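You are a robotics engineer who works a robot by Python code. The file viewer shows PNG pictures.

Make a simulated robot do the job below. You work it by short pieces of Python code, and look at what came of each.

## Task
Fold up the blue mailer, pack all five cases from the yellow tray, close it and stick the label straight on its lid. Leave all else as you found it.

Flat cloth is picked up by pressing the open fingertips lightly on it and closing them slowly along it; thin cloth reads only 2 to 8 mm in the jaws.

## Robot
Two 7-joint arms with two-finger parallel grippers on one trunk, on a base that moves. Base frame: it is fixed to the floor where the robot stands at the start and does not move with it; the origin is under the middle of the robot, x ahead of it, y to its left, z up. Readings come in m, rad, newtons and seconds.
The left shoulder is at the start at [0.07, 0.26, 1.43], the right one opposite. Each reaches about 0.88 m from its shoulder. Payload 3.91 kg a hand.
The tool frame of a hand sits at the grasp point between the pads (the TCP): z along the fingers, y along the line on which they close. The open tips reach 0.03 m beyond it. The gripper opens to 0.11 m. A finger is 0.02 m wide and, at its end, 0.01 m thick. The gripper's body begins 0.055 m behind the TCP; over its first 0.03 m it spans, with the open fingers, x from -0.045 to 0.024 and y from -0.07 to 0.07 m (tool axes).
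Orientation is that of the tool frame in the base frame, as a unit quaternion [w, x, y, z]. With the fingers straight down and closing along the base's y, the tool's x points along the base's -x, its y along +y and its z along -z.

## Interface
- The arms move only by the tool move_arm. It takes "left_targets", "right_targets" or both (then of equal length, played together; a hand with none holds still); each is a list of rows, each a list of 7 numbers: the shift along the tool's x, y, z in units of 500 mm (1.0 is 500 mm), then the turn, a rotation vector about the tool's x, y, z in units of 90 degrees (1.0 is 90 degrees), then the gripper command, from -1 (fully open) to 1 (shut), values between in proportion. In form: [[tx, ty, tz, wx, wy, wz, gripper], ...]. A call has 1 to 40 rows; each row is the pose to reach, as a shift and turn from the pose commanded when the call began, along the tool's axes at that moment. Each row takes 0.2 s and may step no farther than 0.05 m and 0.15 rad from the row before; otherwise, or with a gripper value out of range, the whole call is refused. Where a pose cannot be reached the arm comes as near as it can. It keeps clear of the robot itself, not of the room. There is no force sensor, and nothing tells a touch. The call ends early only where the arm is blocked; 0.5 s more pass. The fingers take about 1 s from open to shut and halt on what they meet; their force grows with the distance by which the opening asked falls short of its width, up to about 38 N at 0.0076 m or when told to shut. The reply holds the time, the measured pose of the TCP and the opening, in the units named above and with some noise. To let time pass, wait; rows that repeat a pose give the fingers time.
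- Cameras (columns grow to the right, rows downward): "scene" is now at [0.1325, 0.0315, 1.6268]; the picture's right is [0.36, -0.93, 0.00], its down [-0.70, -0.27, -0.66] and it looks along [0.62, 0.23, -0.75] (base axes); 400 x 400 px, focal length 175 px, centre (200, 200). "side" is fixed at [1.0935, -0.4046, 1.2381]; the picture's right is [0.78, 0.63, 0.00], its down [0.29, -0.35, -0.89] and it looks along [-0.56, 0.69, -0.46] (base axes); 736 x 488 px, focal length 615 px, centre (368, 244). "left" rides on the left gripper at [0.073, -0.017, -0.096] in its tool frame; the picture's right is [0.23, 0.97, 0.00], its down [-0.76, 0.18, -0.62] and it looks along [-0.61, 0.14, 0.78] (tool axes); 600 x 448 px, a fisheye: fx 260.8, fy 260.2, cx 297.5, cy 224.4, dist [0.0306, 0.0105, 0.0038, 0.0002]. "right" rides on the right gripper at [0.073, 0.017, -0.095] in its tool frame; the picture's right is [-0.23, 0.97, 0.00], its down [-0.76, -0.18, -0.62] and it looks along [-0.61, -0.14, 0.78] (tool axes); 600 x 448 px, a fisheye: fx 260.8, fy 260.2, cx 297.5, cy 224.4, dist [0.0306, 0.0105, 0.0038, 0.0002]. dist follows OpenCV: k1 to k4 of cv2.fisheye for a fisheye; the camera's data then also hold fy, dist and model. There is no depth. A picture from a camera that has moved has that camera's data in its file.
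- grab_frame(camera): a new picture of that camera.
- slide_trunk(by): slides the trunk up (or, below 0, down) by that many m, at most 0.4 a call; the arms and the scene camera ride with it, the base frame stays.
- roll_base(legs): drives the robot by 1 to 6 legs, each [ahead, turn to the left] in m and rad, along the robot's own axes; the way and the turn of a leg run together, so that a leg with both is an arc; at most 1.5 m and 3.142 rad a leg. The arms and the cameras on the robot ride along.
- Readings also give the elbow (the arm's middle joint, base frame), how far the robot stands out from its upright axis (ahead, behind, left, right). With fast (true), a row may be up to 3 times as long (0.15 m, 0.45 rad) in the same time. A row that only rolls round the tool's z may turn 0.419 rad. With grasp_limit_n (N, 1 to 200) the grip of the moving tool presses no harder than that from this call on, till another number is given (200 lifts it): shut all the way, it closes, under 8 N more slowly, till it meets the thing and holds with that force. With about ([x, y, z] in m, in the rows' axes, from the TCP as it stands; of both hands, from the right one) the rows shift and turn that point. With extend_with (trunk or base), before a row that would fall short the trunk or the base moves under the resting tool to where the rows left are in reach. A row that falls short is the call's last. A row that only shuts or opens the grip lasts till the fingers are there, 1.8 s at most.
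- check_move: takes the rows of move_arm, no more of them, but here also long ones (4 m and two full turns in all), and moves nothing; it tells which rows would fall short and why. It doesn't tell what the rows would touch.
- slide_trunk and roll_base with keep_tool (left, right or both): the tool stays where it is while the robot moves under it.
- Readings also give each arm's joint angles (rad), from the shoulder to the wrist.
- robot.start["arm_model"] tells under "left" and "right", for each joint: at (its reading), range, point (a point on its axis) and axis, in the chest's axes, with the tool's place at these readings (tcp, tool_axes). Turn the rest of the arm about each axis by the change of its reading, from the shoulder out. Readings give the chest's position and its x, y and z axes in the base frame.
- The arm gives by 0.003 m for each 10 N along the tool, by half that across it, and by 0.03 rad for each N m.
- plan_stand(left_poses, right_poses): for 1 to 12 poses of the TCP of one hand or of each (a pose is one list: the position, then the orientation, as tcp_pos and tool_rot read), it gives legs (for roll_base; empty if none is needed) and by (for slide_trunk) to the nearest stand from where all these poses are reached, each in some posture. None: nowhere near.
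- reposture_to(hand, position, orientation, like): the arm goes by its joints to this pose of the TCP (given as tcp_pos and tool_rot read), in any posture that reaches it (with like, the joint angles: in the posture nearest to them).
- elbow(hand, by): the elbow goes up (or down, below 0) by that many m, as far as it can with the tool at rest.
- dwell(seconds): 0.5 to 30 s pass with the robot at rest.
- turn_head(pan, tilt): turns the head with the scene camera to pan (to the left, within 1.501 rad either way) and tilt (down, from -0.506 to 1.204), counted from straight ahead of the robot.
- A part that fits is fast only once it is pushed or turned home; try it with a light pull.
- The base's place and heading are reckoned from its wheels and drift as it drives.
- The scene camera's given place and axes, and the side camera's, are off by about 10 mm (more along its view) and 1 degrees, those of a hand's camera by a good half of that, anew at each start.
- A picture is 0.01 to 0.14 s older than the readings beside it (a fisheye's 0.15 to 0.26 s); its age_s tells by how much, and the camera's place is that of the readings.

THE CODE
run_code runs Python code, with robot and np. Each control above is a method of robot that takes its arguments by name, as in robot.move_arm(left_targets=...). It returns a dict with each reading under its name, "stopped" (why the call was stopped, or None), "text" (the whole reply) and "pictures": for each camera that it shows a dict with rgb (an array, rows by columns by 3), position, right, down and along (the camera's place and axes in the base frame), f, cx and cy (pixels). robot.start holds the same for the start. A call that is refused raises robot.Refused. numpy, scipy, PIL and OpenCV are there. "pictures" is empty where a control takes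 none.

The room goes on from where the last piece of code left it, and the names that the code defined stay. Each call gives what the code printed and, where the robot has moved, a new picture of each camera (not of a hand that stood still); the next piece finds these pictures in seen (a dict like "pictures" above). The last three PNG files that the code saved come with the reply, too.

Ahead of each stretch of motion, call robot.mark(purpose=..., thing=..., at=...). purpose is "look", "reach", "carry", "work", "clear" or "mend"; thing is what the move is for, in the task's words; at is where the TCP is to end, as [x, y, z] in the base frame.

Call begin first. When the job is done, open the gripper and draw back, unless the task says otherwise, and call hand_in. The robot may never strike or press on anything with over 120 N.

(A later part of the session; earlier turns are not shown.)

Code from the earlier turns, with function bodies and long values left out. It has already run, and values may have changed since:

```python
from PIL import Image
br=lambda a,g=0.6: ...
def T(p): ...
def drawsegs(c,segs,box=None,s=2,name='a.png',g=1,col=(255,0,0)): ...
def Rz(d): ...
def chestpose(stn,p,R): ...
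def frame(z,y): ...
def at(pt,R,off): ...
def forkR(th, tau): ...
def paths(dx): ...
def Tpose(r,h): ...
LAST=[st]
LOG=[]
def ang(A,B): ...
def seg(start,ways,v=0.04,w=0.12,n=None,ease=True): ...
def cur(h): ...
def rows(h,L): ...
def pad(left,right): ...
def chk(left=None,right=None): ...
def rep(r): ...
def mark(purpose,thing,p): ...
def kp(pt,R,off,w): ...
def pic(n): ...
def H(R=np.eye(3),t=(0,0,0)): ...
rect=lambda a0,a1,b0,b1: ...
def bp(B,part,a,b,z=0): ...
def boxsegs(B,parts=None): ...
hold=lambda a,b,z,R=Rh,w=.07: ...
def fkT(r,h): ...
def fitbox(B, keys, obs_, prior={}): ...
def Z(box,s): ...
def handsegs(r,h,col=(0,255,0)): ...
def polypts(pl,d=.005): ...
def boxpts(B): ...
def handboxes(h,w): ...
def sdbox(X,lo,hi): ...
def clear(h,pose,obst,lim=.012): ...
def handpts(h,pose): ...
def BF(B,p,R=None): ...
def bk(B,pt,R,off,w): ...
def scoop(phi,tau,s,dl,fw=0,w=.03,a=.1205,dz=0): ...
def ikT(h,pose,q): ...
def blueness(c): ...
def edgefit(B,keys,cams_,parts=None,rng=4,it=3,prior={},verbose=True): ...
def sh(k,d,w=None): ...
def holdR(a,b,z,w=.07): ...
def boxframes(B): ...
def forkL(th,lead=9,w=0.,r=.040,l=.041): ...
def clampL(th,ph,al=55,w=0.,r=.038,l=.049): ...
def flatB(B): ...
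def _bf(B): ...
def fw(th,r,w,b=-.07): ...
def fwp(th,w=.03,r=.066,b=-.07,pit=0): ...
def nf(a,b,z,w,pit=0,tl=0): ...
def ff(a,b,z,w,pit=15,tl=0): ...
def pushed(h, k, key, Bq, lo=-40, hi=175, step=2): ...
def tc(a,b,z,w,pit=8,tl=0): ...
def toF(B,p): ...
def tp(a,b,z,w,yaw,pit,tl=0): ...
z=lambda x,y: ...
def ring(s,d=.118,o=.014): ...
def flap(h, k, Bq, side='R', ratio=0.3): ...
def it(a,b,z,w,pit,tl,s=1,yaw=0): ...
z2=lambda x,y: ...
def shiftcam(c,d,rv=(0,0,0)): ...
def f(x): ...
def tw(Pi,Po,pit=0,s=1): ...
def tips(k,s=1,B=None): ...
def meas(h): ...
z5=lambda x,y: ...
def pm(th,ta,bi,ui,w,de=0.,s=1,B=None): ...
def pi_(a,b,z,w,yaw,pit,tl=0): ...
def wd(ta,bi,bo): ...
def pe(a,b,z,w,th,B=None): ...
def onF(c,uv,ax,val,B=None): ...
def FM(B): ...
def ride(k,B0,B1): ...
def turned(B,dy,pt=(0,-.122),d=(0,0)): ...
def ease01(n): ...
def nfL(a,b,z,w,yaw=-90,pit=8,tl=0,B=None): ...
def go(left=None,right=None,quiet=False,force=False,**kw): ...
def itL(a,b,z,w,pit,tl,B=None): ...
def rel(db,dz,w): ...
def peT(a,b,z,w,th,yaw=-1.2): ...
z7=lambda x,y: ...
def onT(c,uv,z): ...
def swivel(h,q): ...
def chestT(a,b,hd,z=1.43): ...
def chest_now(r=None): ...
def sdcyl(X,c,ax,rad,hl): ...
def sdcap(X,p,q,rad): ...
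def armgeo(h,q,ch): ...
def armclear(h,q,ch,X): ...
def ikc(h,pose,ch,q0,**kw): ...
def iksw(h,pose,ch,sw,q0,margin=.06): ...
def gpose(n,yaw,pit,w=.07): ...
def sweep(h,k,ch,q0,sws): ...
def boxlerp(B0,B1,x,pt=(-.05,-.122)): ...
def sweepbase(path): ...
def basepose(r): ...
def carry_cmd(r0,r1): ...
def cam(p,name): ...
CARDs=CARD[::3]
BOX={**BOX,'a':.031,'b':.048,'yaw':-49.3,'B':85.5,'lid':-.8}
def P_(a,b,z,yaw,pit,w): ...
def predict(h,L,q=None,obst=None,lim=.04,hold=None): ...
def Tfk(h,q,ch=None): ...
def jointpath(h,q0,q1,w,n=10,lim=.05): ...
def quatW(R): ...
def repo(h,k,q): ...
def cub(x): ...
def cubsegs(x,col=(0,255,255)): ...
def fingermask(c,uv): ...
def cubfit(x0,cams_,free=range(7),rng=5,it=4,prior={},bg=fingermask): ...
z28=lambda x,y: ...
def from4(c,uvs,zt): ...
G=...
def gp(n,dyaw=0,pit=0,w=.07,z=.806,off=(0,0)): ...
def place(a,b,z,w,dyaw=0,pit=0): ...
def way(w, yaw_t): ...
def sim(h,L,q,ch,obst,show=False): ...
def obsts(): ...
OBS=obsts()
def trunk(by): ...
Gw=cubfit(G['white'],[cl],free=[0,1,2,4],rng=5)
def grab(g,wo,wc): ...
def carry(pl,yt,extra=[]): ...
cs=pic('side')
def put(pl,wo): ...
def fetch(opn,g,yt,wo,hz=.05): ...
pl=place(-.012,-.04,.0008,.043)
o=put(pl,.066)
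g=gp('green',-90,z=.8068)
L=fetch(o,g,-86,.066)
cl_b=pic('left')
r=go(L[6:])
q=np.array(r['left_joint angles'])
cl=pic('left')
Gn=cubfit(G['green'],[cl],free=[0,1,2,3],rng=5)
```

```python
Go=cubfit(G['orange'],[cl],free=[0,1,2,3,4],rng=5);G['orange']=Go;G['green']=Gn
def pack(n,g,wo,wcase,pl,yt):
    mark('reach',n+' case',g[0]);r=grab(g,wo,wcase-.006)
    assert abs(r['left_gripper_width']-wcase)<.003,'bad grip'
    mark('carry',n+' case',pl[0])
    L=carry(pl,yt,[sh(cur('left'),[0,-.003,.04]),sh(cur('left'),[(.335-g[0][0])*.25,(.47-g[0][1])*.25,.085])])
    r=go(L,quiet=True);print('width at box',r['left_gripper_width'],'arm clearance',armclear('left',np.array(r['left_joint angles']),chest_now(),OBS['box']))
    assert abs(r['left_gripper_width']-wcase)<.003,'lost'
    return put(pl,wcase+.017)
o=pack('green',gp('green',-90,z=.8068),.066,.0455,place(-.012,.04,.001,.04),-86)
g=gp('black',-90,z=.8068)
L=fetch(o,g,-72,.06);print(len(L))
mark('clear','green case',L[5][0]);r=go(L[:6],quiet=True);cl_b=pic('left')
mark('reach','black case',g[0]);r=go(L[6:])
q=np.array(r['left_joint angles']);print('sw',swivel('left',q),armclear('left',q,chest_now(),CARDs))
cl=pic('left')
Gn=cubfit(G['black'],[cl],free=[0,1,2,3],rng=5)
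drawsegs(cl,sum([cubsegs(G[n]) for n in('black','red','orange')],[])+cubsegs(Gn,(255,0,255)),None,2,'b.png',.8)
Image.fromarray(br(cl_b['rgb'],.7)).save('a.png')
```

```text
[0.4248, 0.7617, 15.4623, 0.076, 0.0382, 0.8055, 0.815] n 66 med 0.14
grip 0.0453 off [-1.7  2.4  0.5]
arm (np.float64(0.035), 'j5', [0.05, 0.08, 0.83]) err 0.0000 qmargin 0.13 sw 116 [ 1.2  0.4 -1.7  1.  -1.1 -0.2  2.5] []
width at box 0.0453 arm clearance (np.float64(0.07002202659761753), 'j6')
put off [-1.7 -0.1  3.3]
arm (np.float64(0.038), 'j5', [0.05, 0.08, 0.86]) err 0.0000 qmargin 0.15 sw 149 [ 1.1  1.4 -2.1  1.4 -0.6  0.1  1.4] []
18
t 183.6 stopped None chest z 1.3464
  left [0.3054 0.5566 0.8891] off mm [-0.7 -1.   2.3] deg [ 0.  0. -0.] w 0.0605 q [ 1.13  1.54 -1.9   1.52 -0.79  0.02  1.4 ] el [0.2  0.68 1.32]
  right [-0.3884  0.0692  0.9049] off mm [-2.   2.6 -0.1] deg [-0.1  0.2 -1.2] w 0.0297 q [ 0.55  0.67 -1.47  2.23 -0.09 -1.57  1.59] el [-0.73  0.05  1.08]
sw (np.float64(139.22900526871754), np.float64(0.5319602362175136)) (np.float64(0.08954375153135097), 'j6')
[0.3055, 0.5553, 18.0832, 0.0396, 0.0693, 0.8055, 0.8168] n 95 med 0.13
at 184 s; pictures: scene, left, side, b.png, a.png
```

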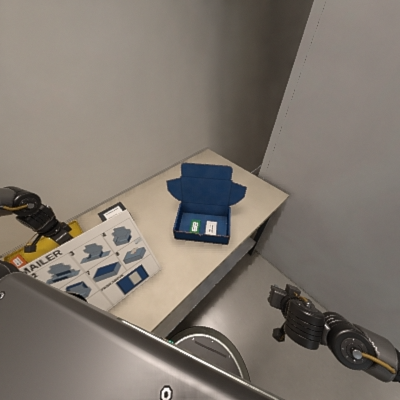

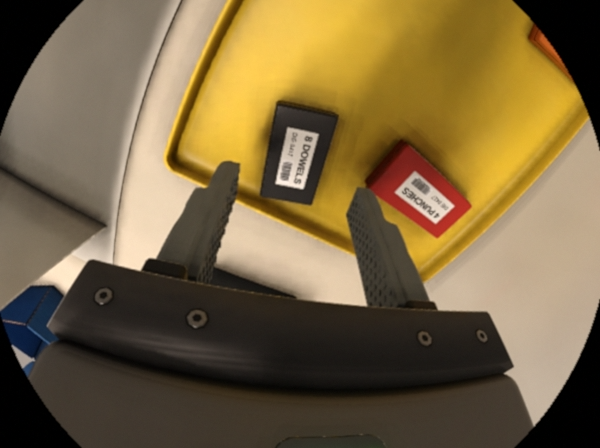

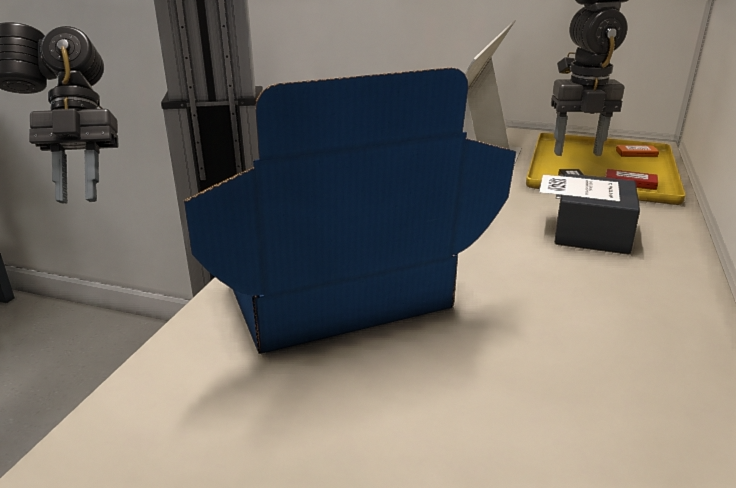

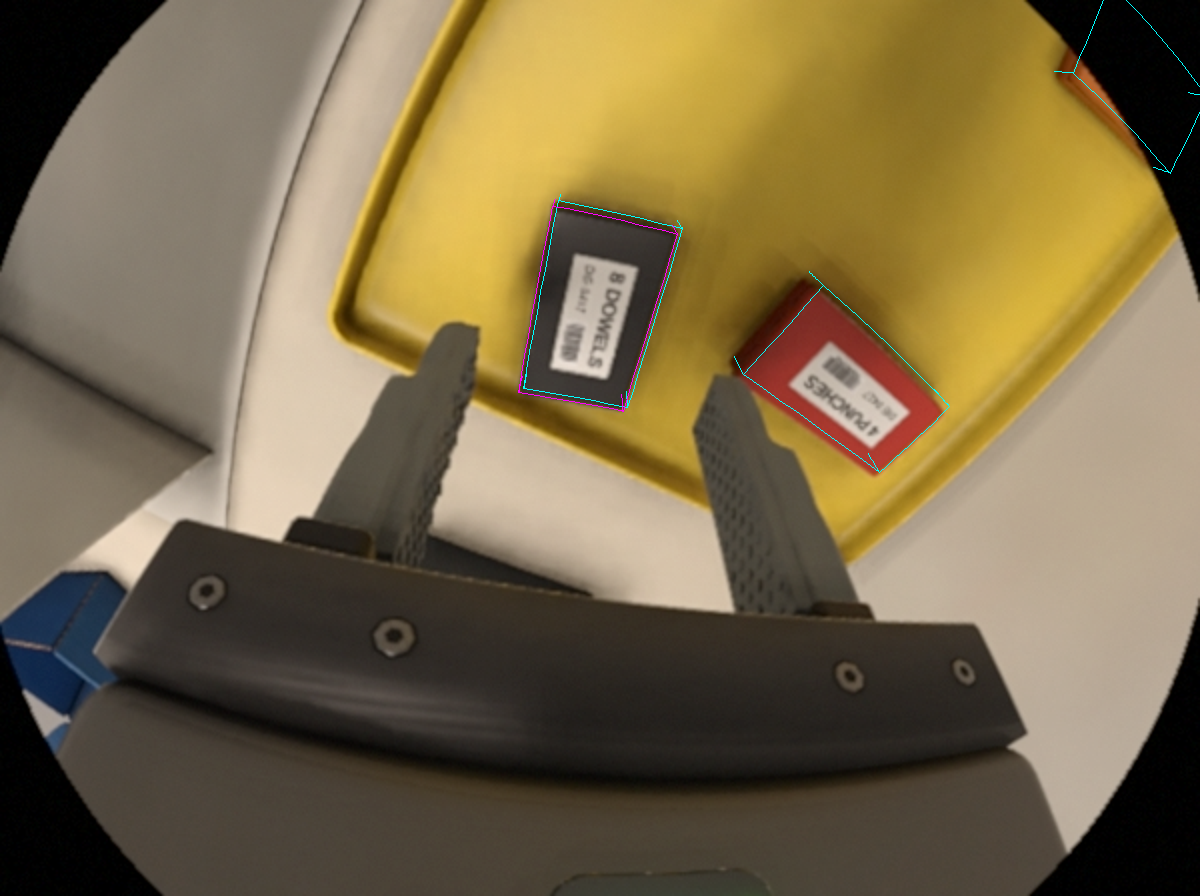

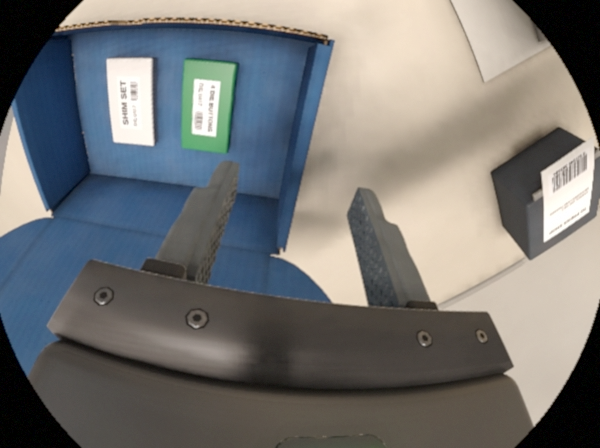

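```python
cl=pic('left');cs=pic('side');cc=pic('scene')
from PIL import Image
Image.fromarray(cl['rgb']).resize((1200,896)).save('a.png');Image.fromarray(cs['rgb']).resize((1472,976)).save('b.png');Image.fromarray(cc['rgb']).resize((1000,1000)).save('c.png')
print(cur('left'),meas('left'))
G['black']=np.array(Gn)
g=gp('black',-90,z=.8068,w=.06);print(g)
```

```text
(array([0.3061, 0.5576, 0.8868]), array([[-0.3129,  0.9498,  0.    ],
       [ 0.9498,  0.3129,  0.    ],
       [ 0.    ,  0.    , -1.    ]]), 0.06) (array([0.3054, 0.5566, 0.8891]), array([[-0.3124,  0.95  ,  0.    ],
       [ 0.95  ,  0.3124,  0.    ],
       [ 0.    ,  0.    , -1.    ]]), 0.0605)
(array([0.3055, 0.5553, 0.8368]), array([[-0.3104,  0.9506,  0.    ],
       [ 0.9506,  0.3104,  0.    ],
       [ 0.    ,  0.    , -1.    ]]), 0.06)
at 184 s; pictures: a.png, b.png, c.png
```

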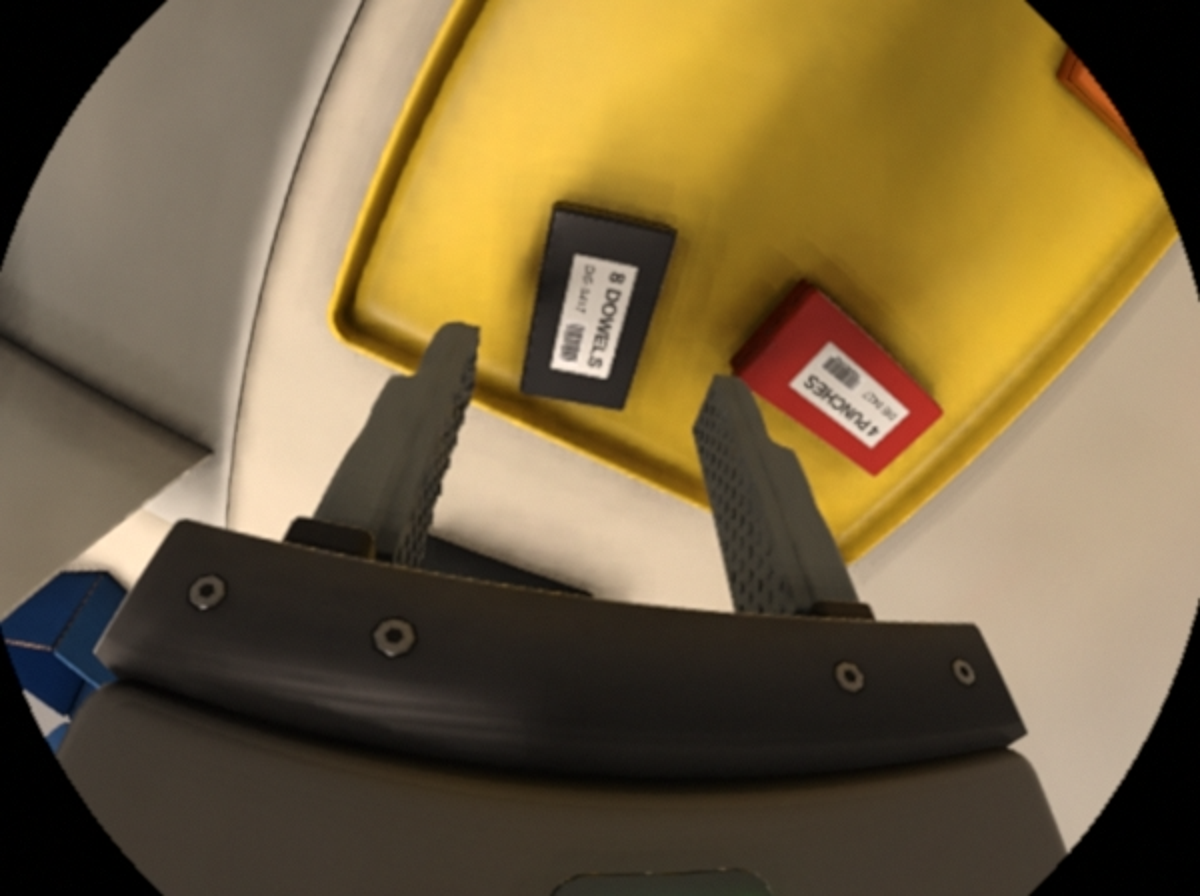

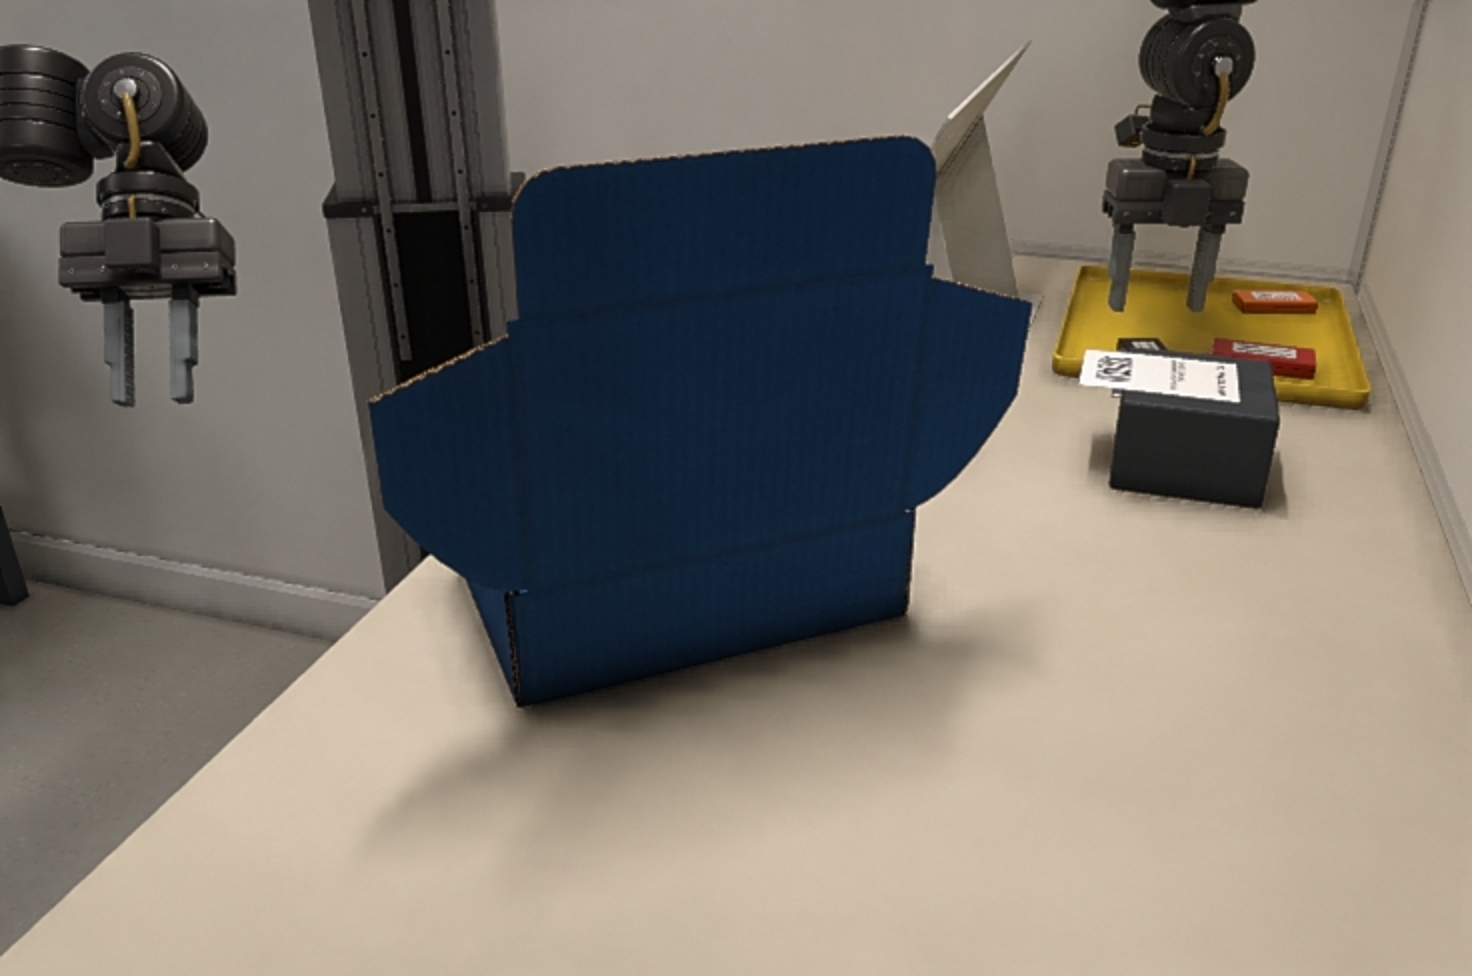

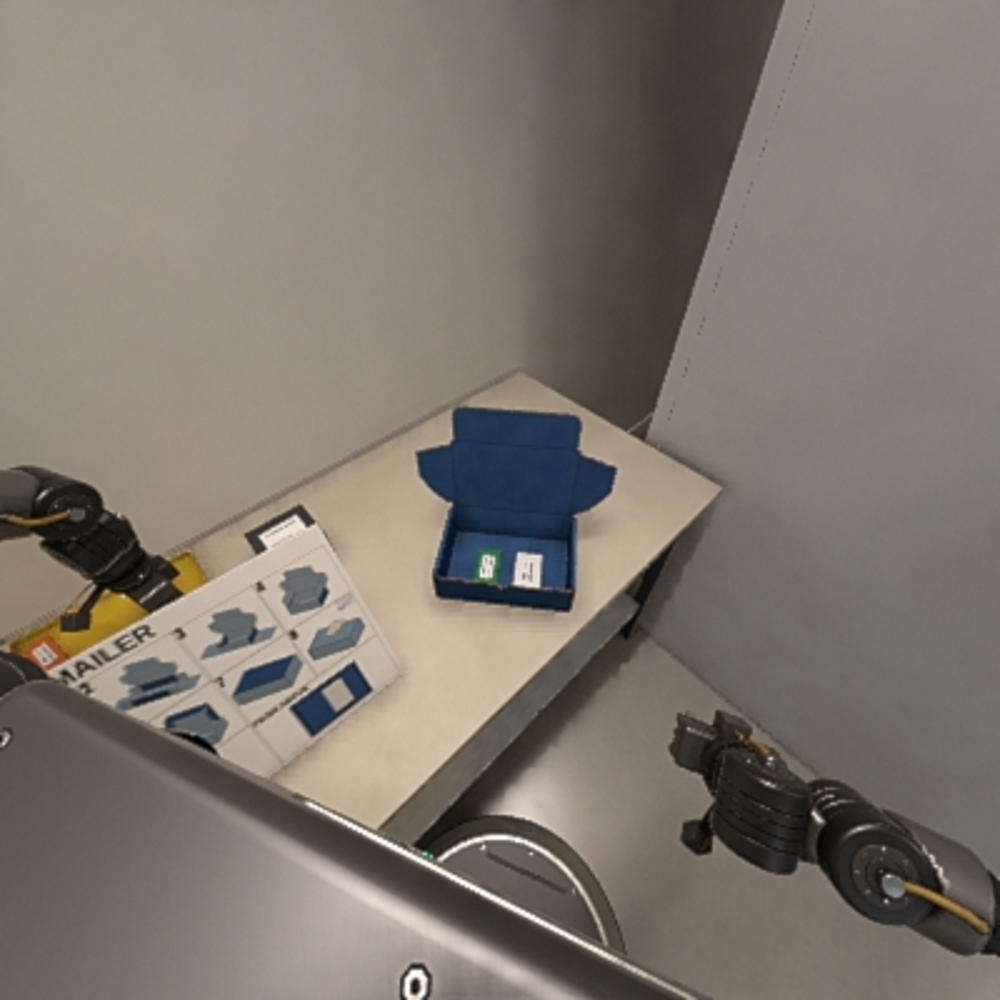

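```python
g=gp('black',-90,z=.8068,w=.06)
pl=place(-.012,.04,.013,.04)
o=pack('black',g,.06,.0396,pl,-72)
```

```text
grip 0.0392 off [-2.9  0.8  1. ]
arm (np.float64(0.036), 'j5', [0.05, 0.08, 0.85]) err 0.0000 qmargin 0.15 sw 116 [ 1.2  0.4 -1.8  1.1 -1.1 -0.2  2.5] []
width at box 0.0392 arm clearance (np.float64(0.0677062661854078), 'j6')
put off [-3.7  1.7  7.2]
at 192 s; pictures: scene, left, side
```

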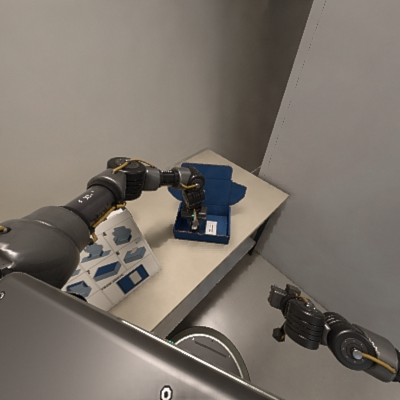

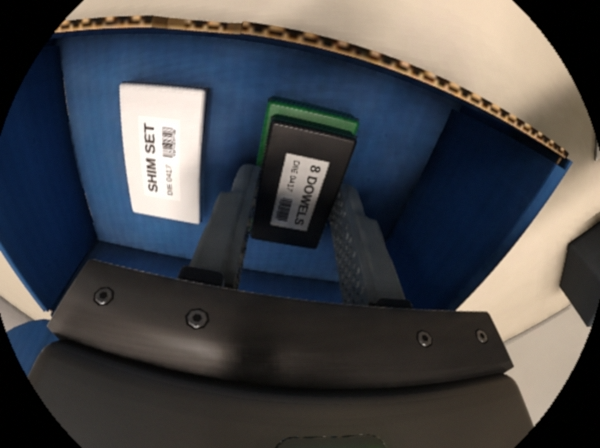

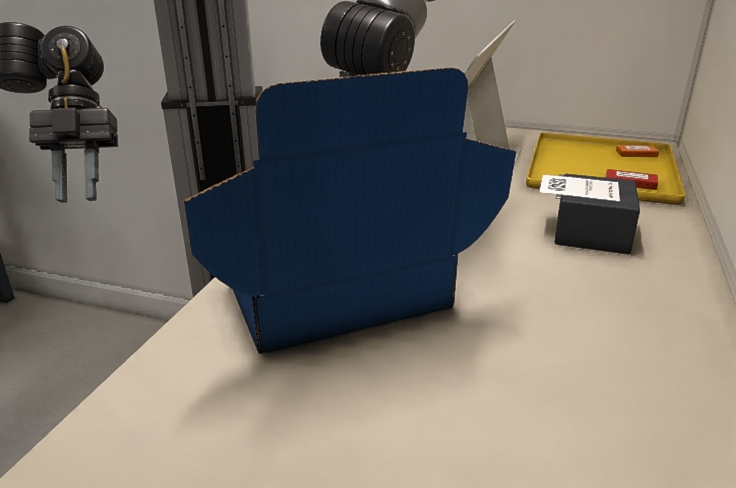

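```python
r=robot.grab_frame(camera='left');print([k for k in r if k!='pictures']);print(r['text'][:600])
print(LAST[0]['text'][:900])
```

```text
['stopped', 'text', 'taken']
taken
t: 191.6
left_tcp_pos: [0.6322, 0.149, 0.8534]
left_tool_rot: [0.0, 0.245, 0.97, 0.001]
left_gripper_width: 0.0392
left_joint angles: [1.237, 0.37, -1.78, 1.105, -1.14, -0.131, 2.536]
left_elbow: [0.6075, 0.3566, 1.2208]
right_tcp_pos: [0.2281, -0.0223, 0.9034]
right_tool_rot: [0.281, 0.342, 0.89, -0.11]
right_gripper_width: 0.0297
right_joint angles: [0.552, 0.67, -1.473, 2.231, -0.084, -1.567, 1.587]
right_elbow: [-0.0837, -0.1578, 1.0762]
left joints allow a turn about the tool's z of: [5.934, -0.698]
trunk travel left (down, up): [-0.856, 0.084]
robot x, y, heading: [0.0548, 0.3516, -0.719]
stands out: [0.636, 0.284, 0.446, 0.539]
chest position: [0.0517, 0.3529, 1.3445]
chest axes: [[0.7511, -0.6602, 0.0021], [0.6602, 0.7511, 0.0005], [-0.0019, 0.001, 1.0]]
head pan, tilt: [0.365, 0.852]
at 192 s; pictures: none, as the robot has not moved
```

```python
r=robot.grab_frame(camera='left')
c=r['pictures']['left'];print({k:(np.round(v,4) if k!='rgb' else None) for k,v in c.items() if k not in('rgb','model')})
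print(T(np.array(c['position'])), pl[0]+pl[1]@[.073,-.017,-.096], pl[0], meas('left')[0])
print(r['text'][:300])
```

```text
{'position': array([0.5601, 0.1689, 0.9498]), 'right': array([0.2622, 0.965 , 0.0004]), 'down': array([ 0.7546, -0.2052,  0.6232]), 'along': array([ 0.6015, -0.1631, -0.7821]), 'f': np.float64(260.8), 'cx': np.float64(297.5), 'cy': np.float64(224.4), 'fy': np.float64(260.2), 'dist': array([0.0306, 0.0105, 0.0038, 0.0002]), 'age_s': np.float64(0.207)}
[-0.0103  0.1295  0.9498] [-0.007   0.1274  0.9422] [0.0535 0.0832 0.8462] [0.0498 0.0849 0.8534]
taken
at 192 s; pictures: none, as the robot has not moved
```

```python
for r_,c_ in LOG[-16:]:
    p,R=Tpose(r_,'left');print(r_['t'] if 't' in r_ else '',np.round(c_['left'][0],4),np.round((p-c_['left'][0])*1000,1),round(np.degrees(ang(R,c_['left'][1])),2),r_['left_gripper_width'],np.round(r_['left_joint angles'],2),r_['chest position'][2])
cl=pic('left');Image.fromarray(cl['rgb']).resize((1500,1120),Image.LANCZOS).save('a.png')
print(LAST[0]['text'])
```

```text
151.6 [0.3184 0.6112 0.9377] [0.7 0.5 1.9] 0.04 0.0778 [ 0.97  1.52 -1.97  1.37 -0.58  0.14  2.63] 1.4324
153.6 [0.2835 0.7042 0.946 ] [-1.   1.8  0.9] 0.25 0.0719 [ 0.9   1.67 -2.11  1.48 -0.37  0.15  2.68] 1.4295
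156.8 [0.2844 0.7069 0.8368] [-2.3  0.5  1.5] 0.3 0.0491 [ 0.9   1.59 -2.22  1.4  -0.26  0.18  2.74] 1.3459
158.0 [0.2874 0.6969 0.9068] [-2.3  1.2  1.6] 0.24 0.0491 [ 0.98  1.78 -1.97  1.56 -0.58  0.13  2.61] 1.3459
162.8 [-0.0032  0.043   0.935 ] [-2.  -1.7  1.6] 0.19 0.0491 [ 1.38  0.27 -1.74  1.2  -1.3  -0.09  2.74] 1.3442
164.3 [-0.0072  0.031   0.834 ] [-1.   1.6  3.3] 0.18 0.0491 [ 1.22  0.14 -1.81  0.84 -1.13 -0.08  2.53] 1.3431
166.2 [0.0556 0.0838 0.9486] [-0.2 -0.8  2.2] 0.3 0.0659 [ 1.39  0.45 -1.72  1.34 -1.31 -0.1   2.66] 1.3491
169.9 [0.387  0.6685 0.8868] [-1.1  1.1  0.4] 0.13 0.0659 [ 1.09  1.51 -2.1   1.04 -0.62  0.41  0.92] 1.3472
172.1 [0.3853 0.6652 0.8368] [-1.7  2.4  0.5] 0.34 0.0453 [ 0.89  1.39 -2.13  0.95 -0.39  0.47  1.07] 1.3472
176.0 [0.0575 0.0952 0.935 ] [-1.1  2.1  2.1] 0.26 0.0453 [ 1.35  0.49 -1.69  1.38 -1.31 -0.15  2.68] 1.3476
177.6 [0.0535 0.0832 0.8342] [-1.7 -0.1  3.3] 0.33 0.0453 [ 1.2   0.36 -1.77  1.07 -1.12 -0.15  2.5 ] 1.3448
180.2 [0.119  0.1327 0.9524] [-0.9 -0.4 -1.5] 0.33 0.0613 [ 1.37  0.63 -1.69  1.41 -1.31 -0.12  2.54] 1.3475
183.6 [0.3061 0.5576 0.8868] [-0.7 -1.   2.3] 0.03 0.0605 [ 1.13  1.54 -1.9   1.52 -0.79  0.02  1.4 ] 1.3464
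186.8 [0.3055 0.5553 0.8368] [-2.9  0.8  1. ] 0.17 0.0392 [ 1.07  1.42 -2.04  1.4  -0.6   0.06  1.44] 1.349
190.2 [0.0575 0.0952 0.935 ] [-2.2  3.  -0.2] 0.33 0.0392 [ 1.36  0.48 -1.71  1.38 -1.3  -0.13  2.69] 1.3444
191.6 [0.0535 0.0832 0.8462] [-3.7  1.7  7.2] 0.21 0.0392 [ 1.24  0.37 -1.78  1.1  -1.14 -0.13  2.54] 1.3445
t: 191.6
left_tcp_pos: [0.6322, 0.149, 0.8534]
left_tool_rot: [0.0, 0.245, 0.97, 0.001]
left_gripper_width: 0.0392
left_joint angles: [1.237, 0.37, -1.78, 1.105, -1.14, -0.131, 2.536]
left_elbow: [0.6075, 0.3566, 1.2208]
right_tcp_pos: [0.2281, -0.0223, 0.9034]
right_tool_rot: [0.281, 0.342, 0.89, -0.11]
right_gripper_width: 0.0297
right_joint angles: [0.552, 0.67, -1.473, 2.231, -0.084, -1.567, 1.587]
right_elbow: [-0.0837, -0.1578, 1.0762]
left joints allow a turn about the tool's z of: [5.934, -0.698]
trunk travel left (down, up): [-0.856, 0.084]
robot x, y, heading: [0.0548, 0.3516, -0.719]
stands out: [0.636, 0.284, 0.446, 0.539]
chest position: [0.0517, 0.3529, 1.3445]
chest axes: [[0.7511, -0.6602, 0.0021], [0.6602, 0.7511, 0.0005], [-0.0019, 0.001, 1.0]]
head pan, tilt: [0.365, 0.852]
at 192 s; pictures: a.png
```

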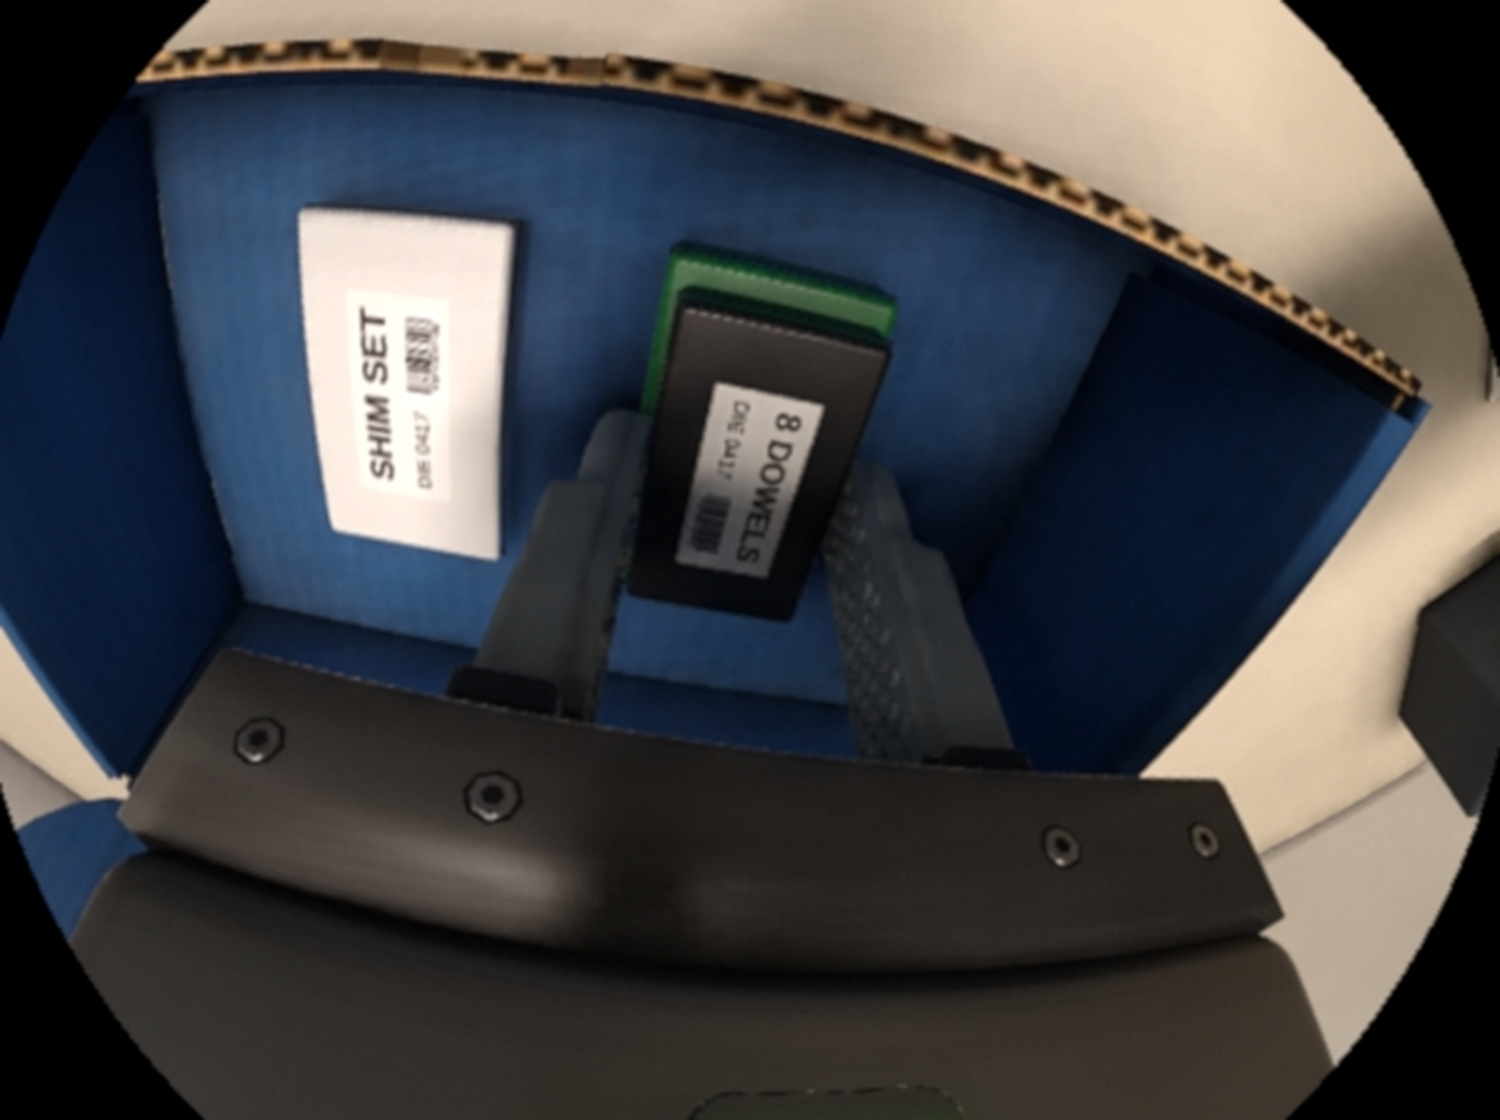

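```python
o=[sh(k,[0,0,.005]) for k in o]
g=gp('red',0,z=.8068,w=.062)
L=fetch(o,g,-20,.062)
mark('clear','black case',L[5][0]);go(L[:6],quiet=True)
mark('reach','red case',g[0]);r=go(L[6:],quiet=True)
cl=pic('left');Gn=cubfit(G['red'],[cl],free=[0,1,2,4]);print(G['red'])
Image.fromarray(cl['rgb']).resize((1200,896)).save('a.png')
```

```text
arm (np.float64(0.043), 'j5', [0.05, 0.08, 0.88]) err 0.0000 qmargin 0.16 sw 159 [ 0.9  1.2 -1.9  0.8 -0.7  0.5  2.4] []
[0.4078, 0.5848, -1.9284, 0.0884, 0.0431, 0.8055, 0.8191] n 97 med 0.13
[ 0.4079  0.5856 -2.1367  0.0884  0.0431  0.8055  0.8191]
at 197 s; pictures: scene, left, side, a.png
```

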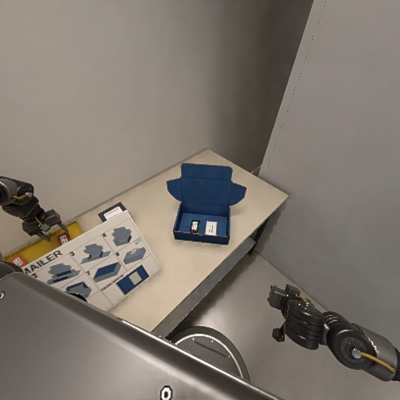

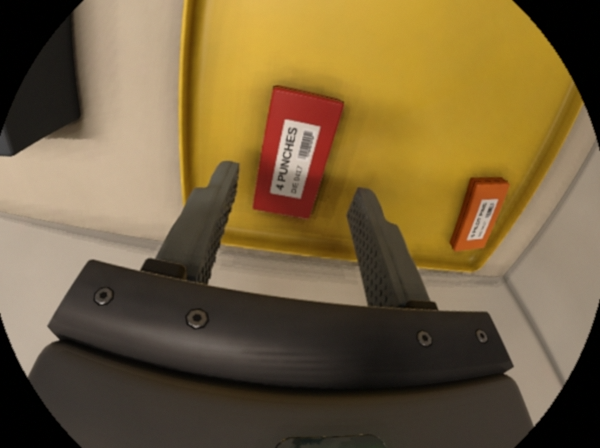

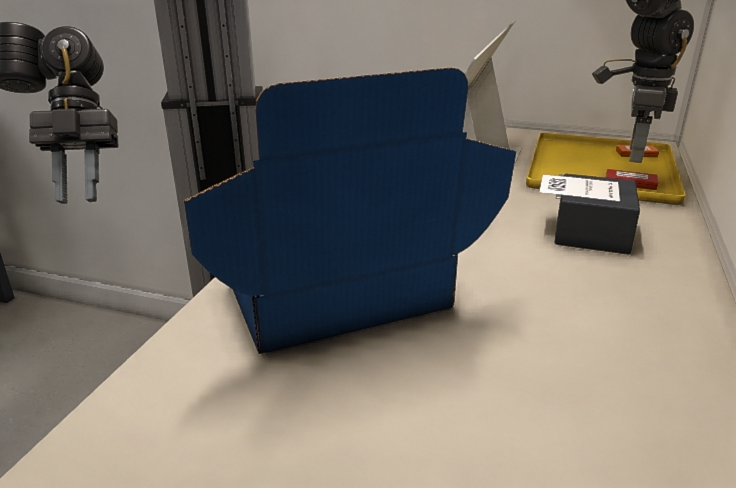

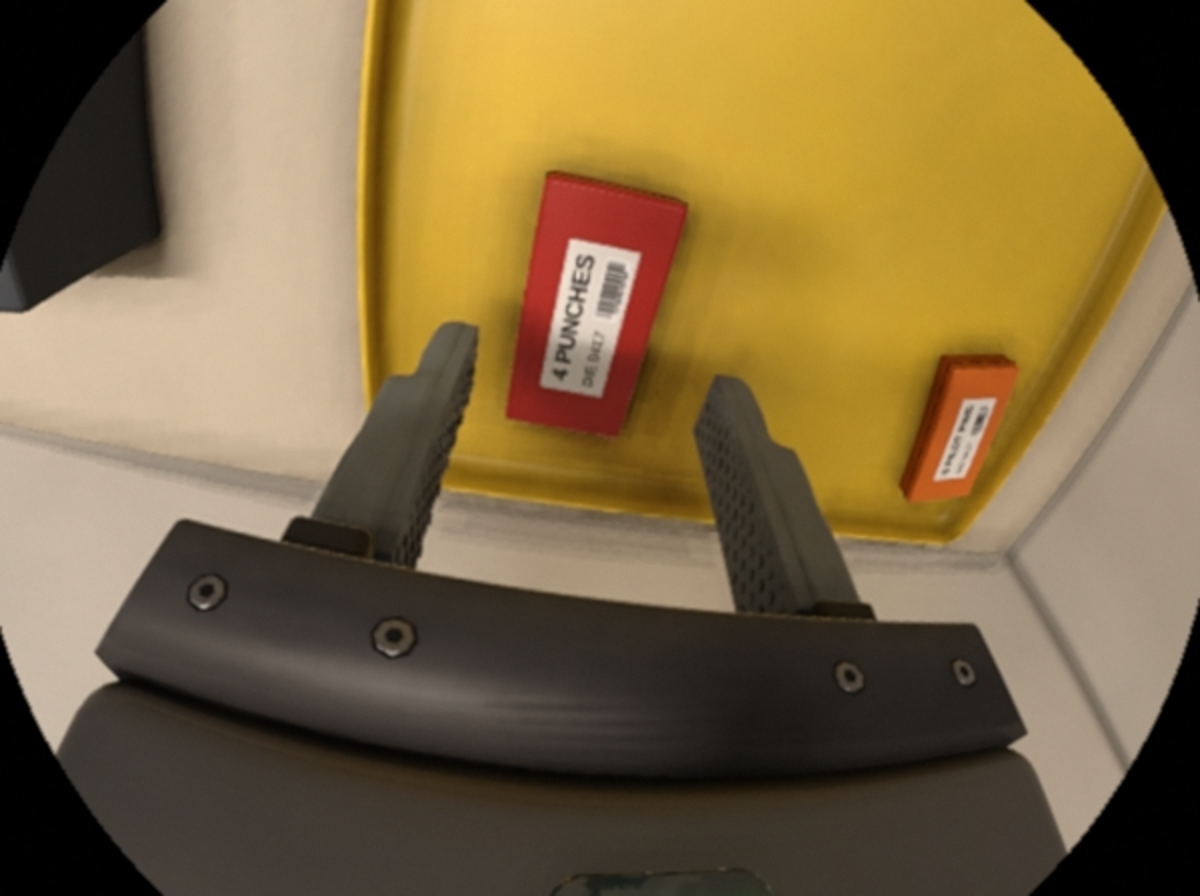

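```python
cl_or=cl;G['red']=Gn
g=gp('red',0,z=.8068,w=.062)
pl=place(-.012,-.04,.016,.043)
o=pack('red',g,.062,.0431,pl,-20)
```

```text
grip 0.0432 off [-2.   2.   1.9]
arm (np.float64(0.039), 'j5', [-0.01, 0.03, 0.85]) err 0.0000 qmargin 0.13 sw 120 [ 1.2  0.1 -1.8  0.9 -1.2 -0.1  2.5] []
width at box 0.0432 arm clearance (np.float64(0.068913647918141), 'j6')
put off [-2.   0.8 -0.2]
at 206 s; pictures: scene, left, side
```

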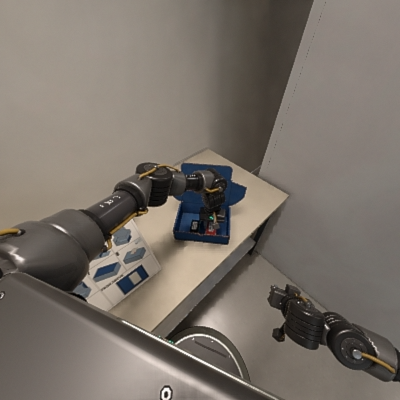

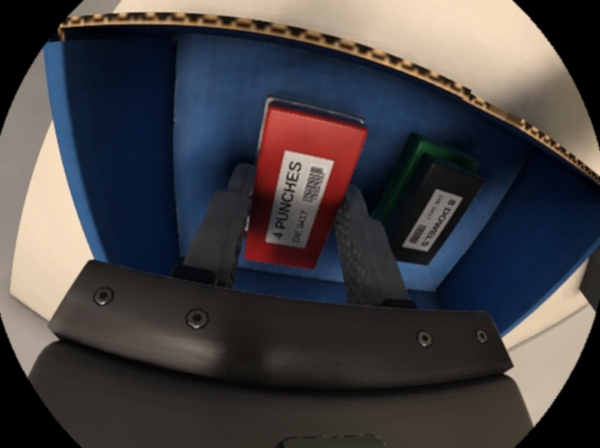

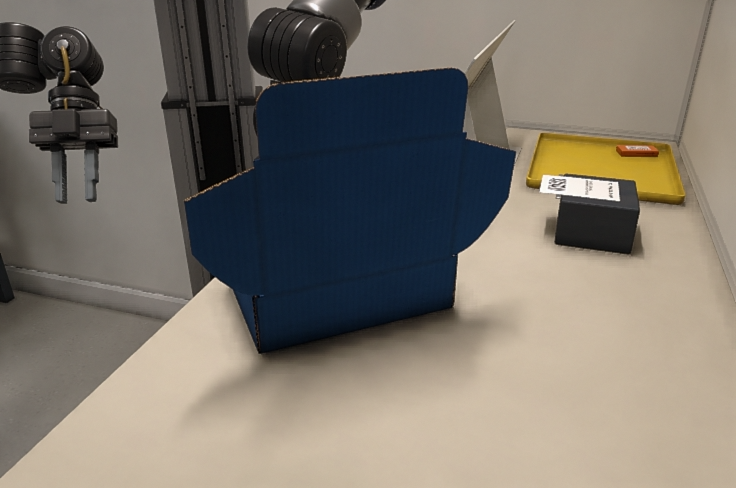

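```python
Go=cubfit(G['orange'],[cl_or],free=[0,1,2]);print(G['orange'])
G['orange']=np.array(Go)
for pit,off in[(15,(-.005,0)),(12,(-.008,0)),(18,(-.005,0))]:
    g=gp('orange',0,pit,z=.8068+.01*np.sin(np.radians(pit)),w=.052,off=off)
    print(pit,g[0],[np.round(g[0]+g[1]@[sx*.01,s*(.026+.01),.03],4) for s in(1,-1) for sx in(1,-1)])
    L=fetch(o,g,-5,.052)
# rim
c=cl_or
for uv in[(1060/2,385/2),(1010/2,470/2),(975/2,525/2),(1100/2,320/2)]: print(np.round(onT(c,uv,.822),3),np.round(onT(c,uv,.8055),3))
im=Image.fromarray(cl_or['rgb']).crop((420,120,600,300)).resize((900,900),Image.LANCZOS);im.save('a.png')
```

```text
[0.4267, 0.7621, 15.8309, 0.076, 0.0382, 0.8055, 0.815] n 67 med 0.68
[ 0.4248  0.7617 15.4623  0.076   0.0382  0.8055  0.815 ]
15 [0.4144 0.7587 0.8384] [array([0.4028, 0.7928, 0.8068]), array([0.4214, 0.798 , 0.812 ]), array([0.4224, 0.7235, 0.8068]), array([0.441 , 0.7288, 0.812 ])]
arm (np.float64(0.044), 'j5', [-0.01, 0.03, 0.88]) err 0.0000 qmargin 0.03 sw 175 [ 0.6  1.4 -2.   0.9 -0.1  0.3  3. ] []
12 [0.413  0.7583 0.8382] [array([0.3998, 0.7919, 0.8068]), array([0.4186, 0.7973, 0.811 ]), array([0.4194, 0.7227, 0.8068]), array([0.4383, 0.728 , 0.811 ])]
arm (np.float64(0.044), 'j5', [-0.01, 0.03, 0.88]) err 0.0000 qmargin 0.03 sw 176 [ 0.5  1.4 -2.   0.8 -0.1  0.4  3. ] []
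18 [0.413  0.7582 0.8384] [array([0.4029, 0.7928, 0.8068]), array([0.4212, 0.798 , 0.813 ]), array([0.4226, 0.7235, 0.8068]), array([0.4409, 0.7287, 0.813 ])]
arm (np.float64(0.044), 'j5', [-0.01, 0.03, 0.88]) err 0.0001 qmargin 0.03 sw 175 [ 0.6  1.4 -2.1  1.  -0.   0.2  3. ] []
[0.385 0.795 0.822] [0.39  0.819 0.806]
[0.435 0.801 0.822] [0.445 0.825 0.806]
[0.473 0.806 0.822] [0.488 0.831 0.806]
[0.351 0.796 0.822] [0.352 0.82  0.806]
at 206 s; pictures: a.png
```

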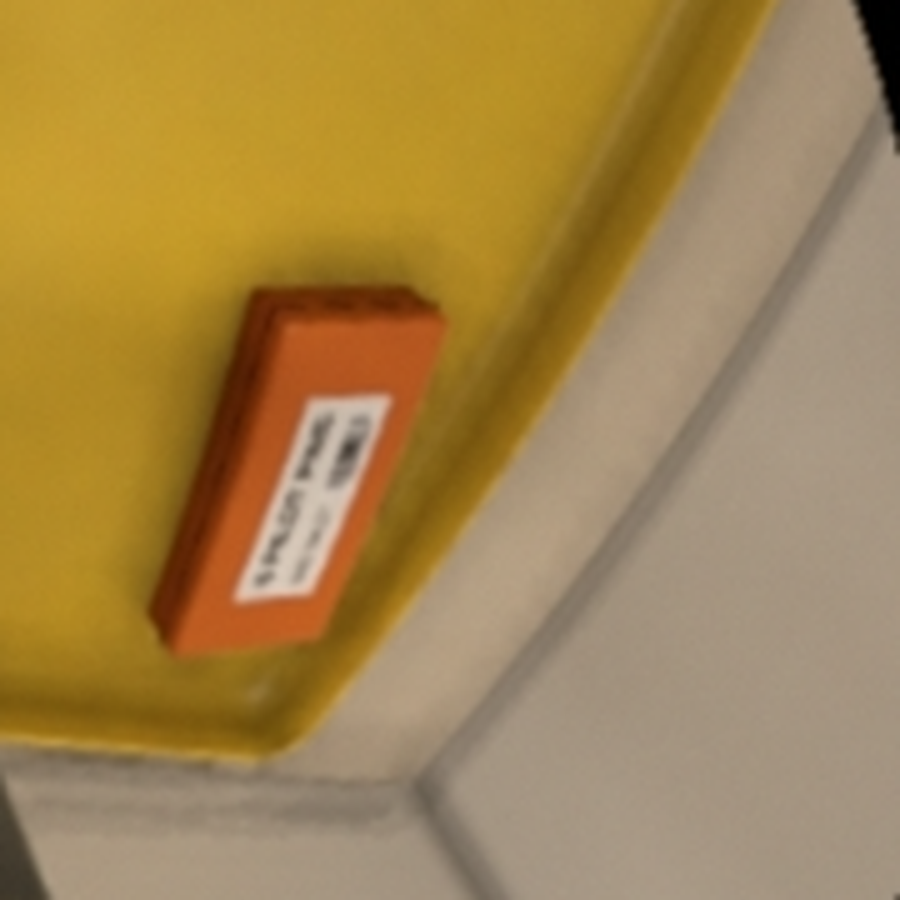

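```python
g=gp('orange',0,15,z=.8068+.01*np.sin(np.radians(15)),w=.056,off=(-.006,-.002))
o=[sh(k,[0,0,-.001]) for k in o]
L=fetch(o,g,-5,.056)
mark('clear','red case',L[5][0]);go(L[:6],quiet=True)
mark('reach','orange case',g[0]);r=go(L[6:],quiet=True)
cl=pic('left');Gn=cubfit(G['orange'],[cl,cl_or],free=[0,1,2,3,4,6]);print(G['orange'],r['left_joint angles'])
Image.fromarray(cl['rgb']).resize((1500,1120),Image.LANCZOS).save('a.png')
```

```text
arm (np.float64(0.043), 'j5', [-0.01, 0.03, 0.87]) err 0.0000 qmargin 0.03 sw 175 [ 0.6  1.4 -2.1  0.9 -0.1  0.3  3. ] []
[0.4267, 0.7658, 14.4357, 0.0796, 0.0383, 0.8055, 0.8131] n 130 med 0.37
[ 0.4267  0.7621 15.8309  0.076   0.0382  0.8055  0.815 ] [1.127, 1.606, -2.354, 1.094, -0.281, 0.218, 2.768]
at 213 s; pictures: scene, left, side, a.png
```

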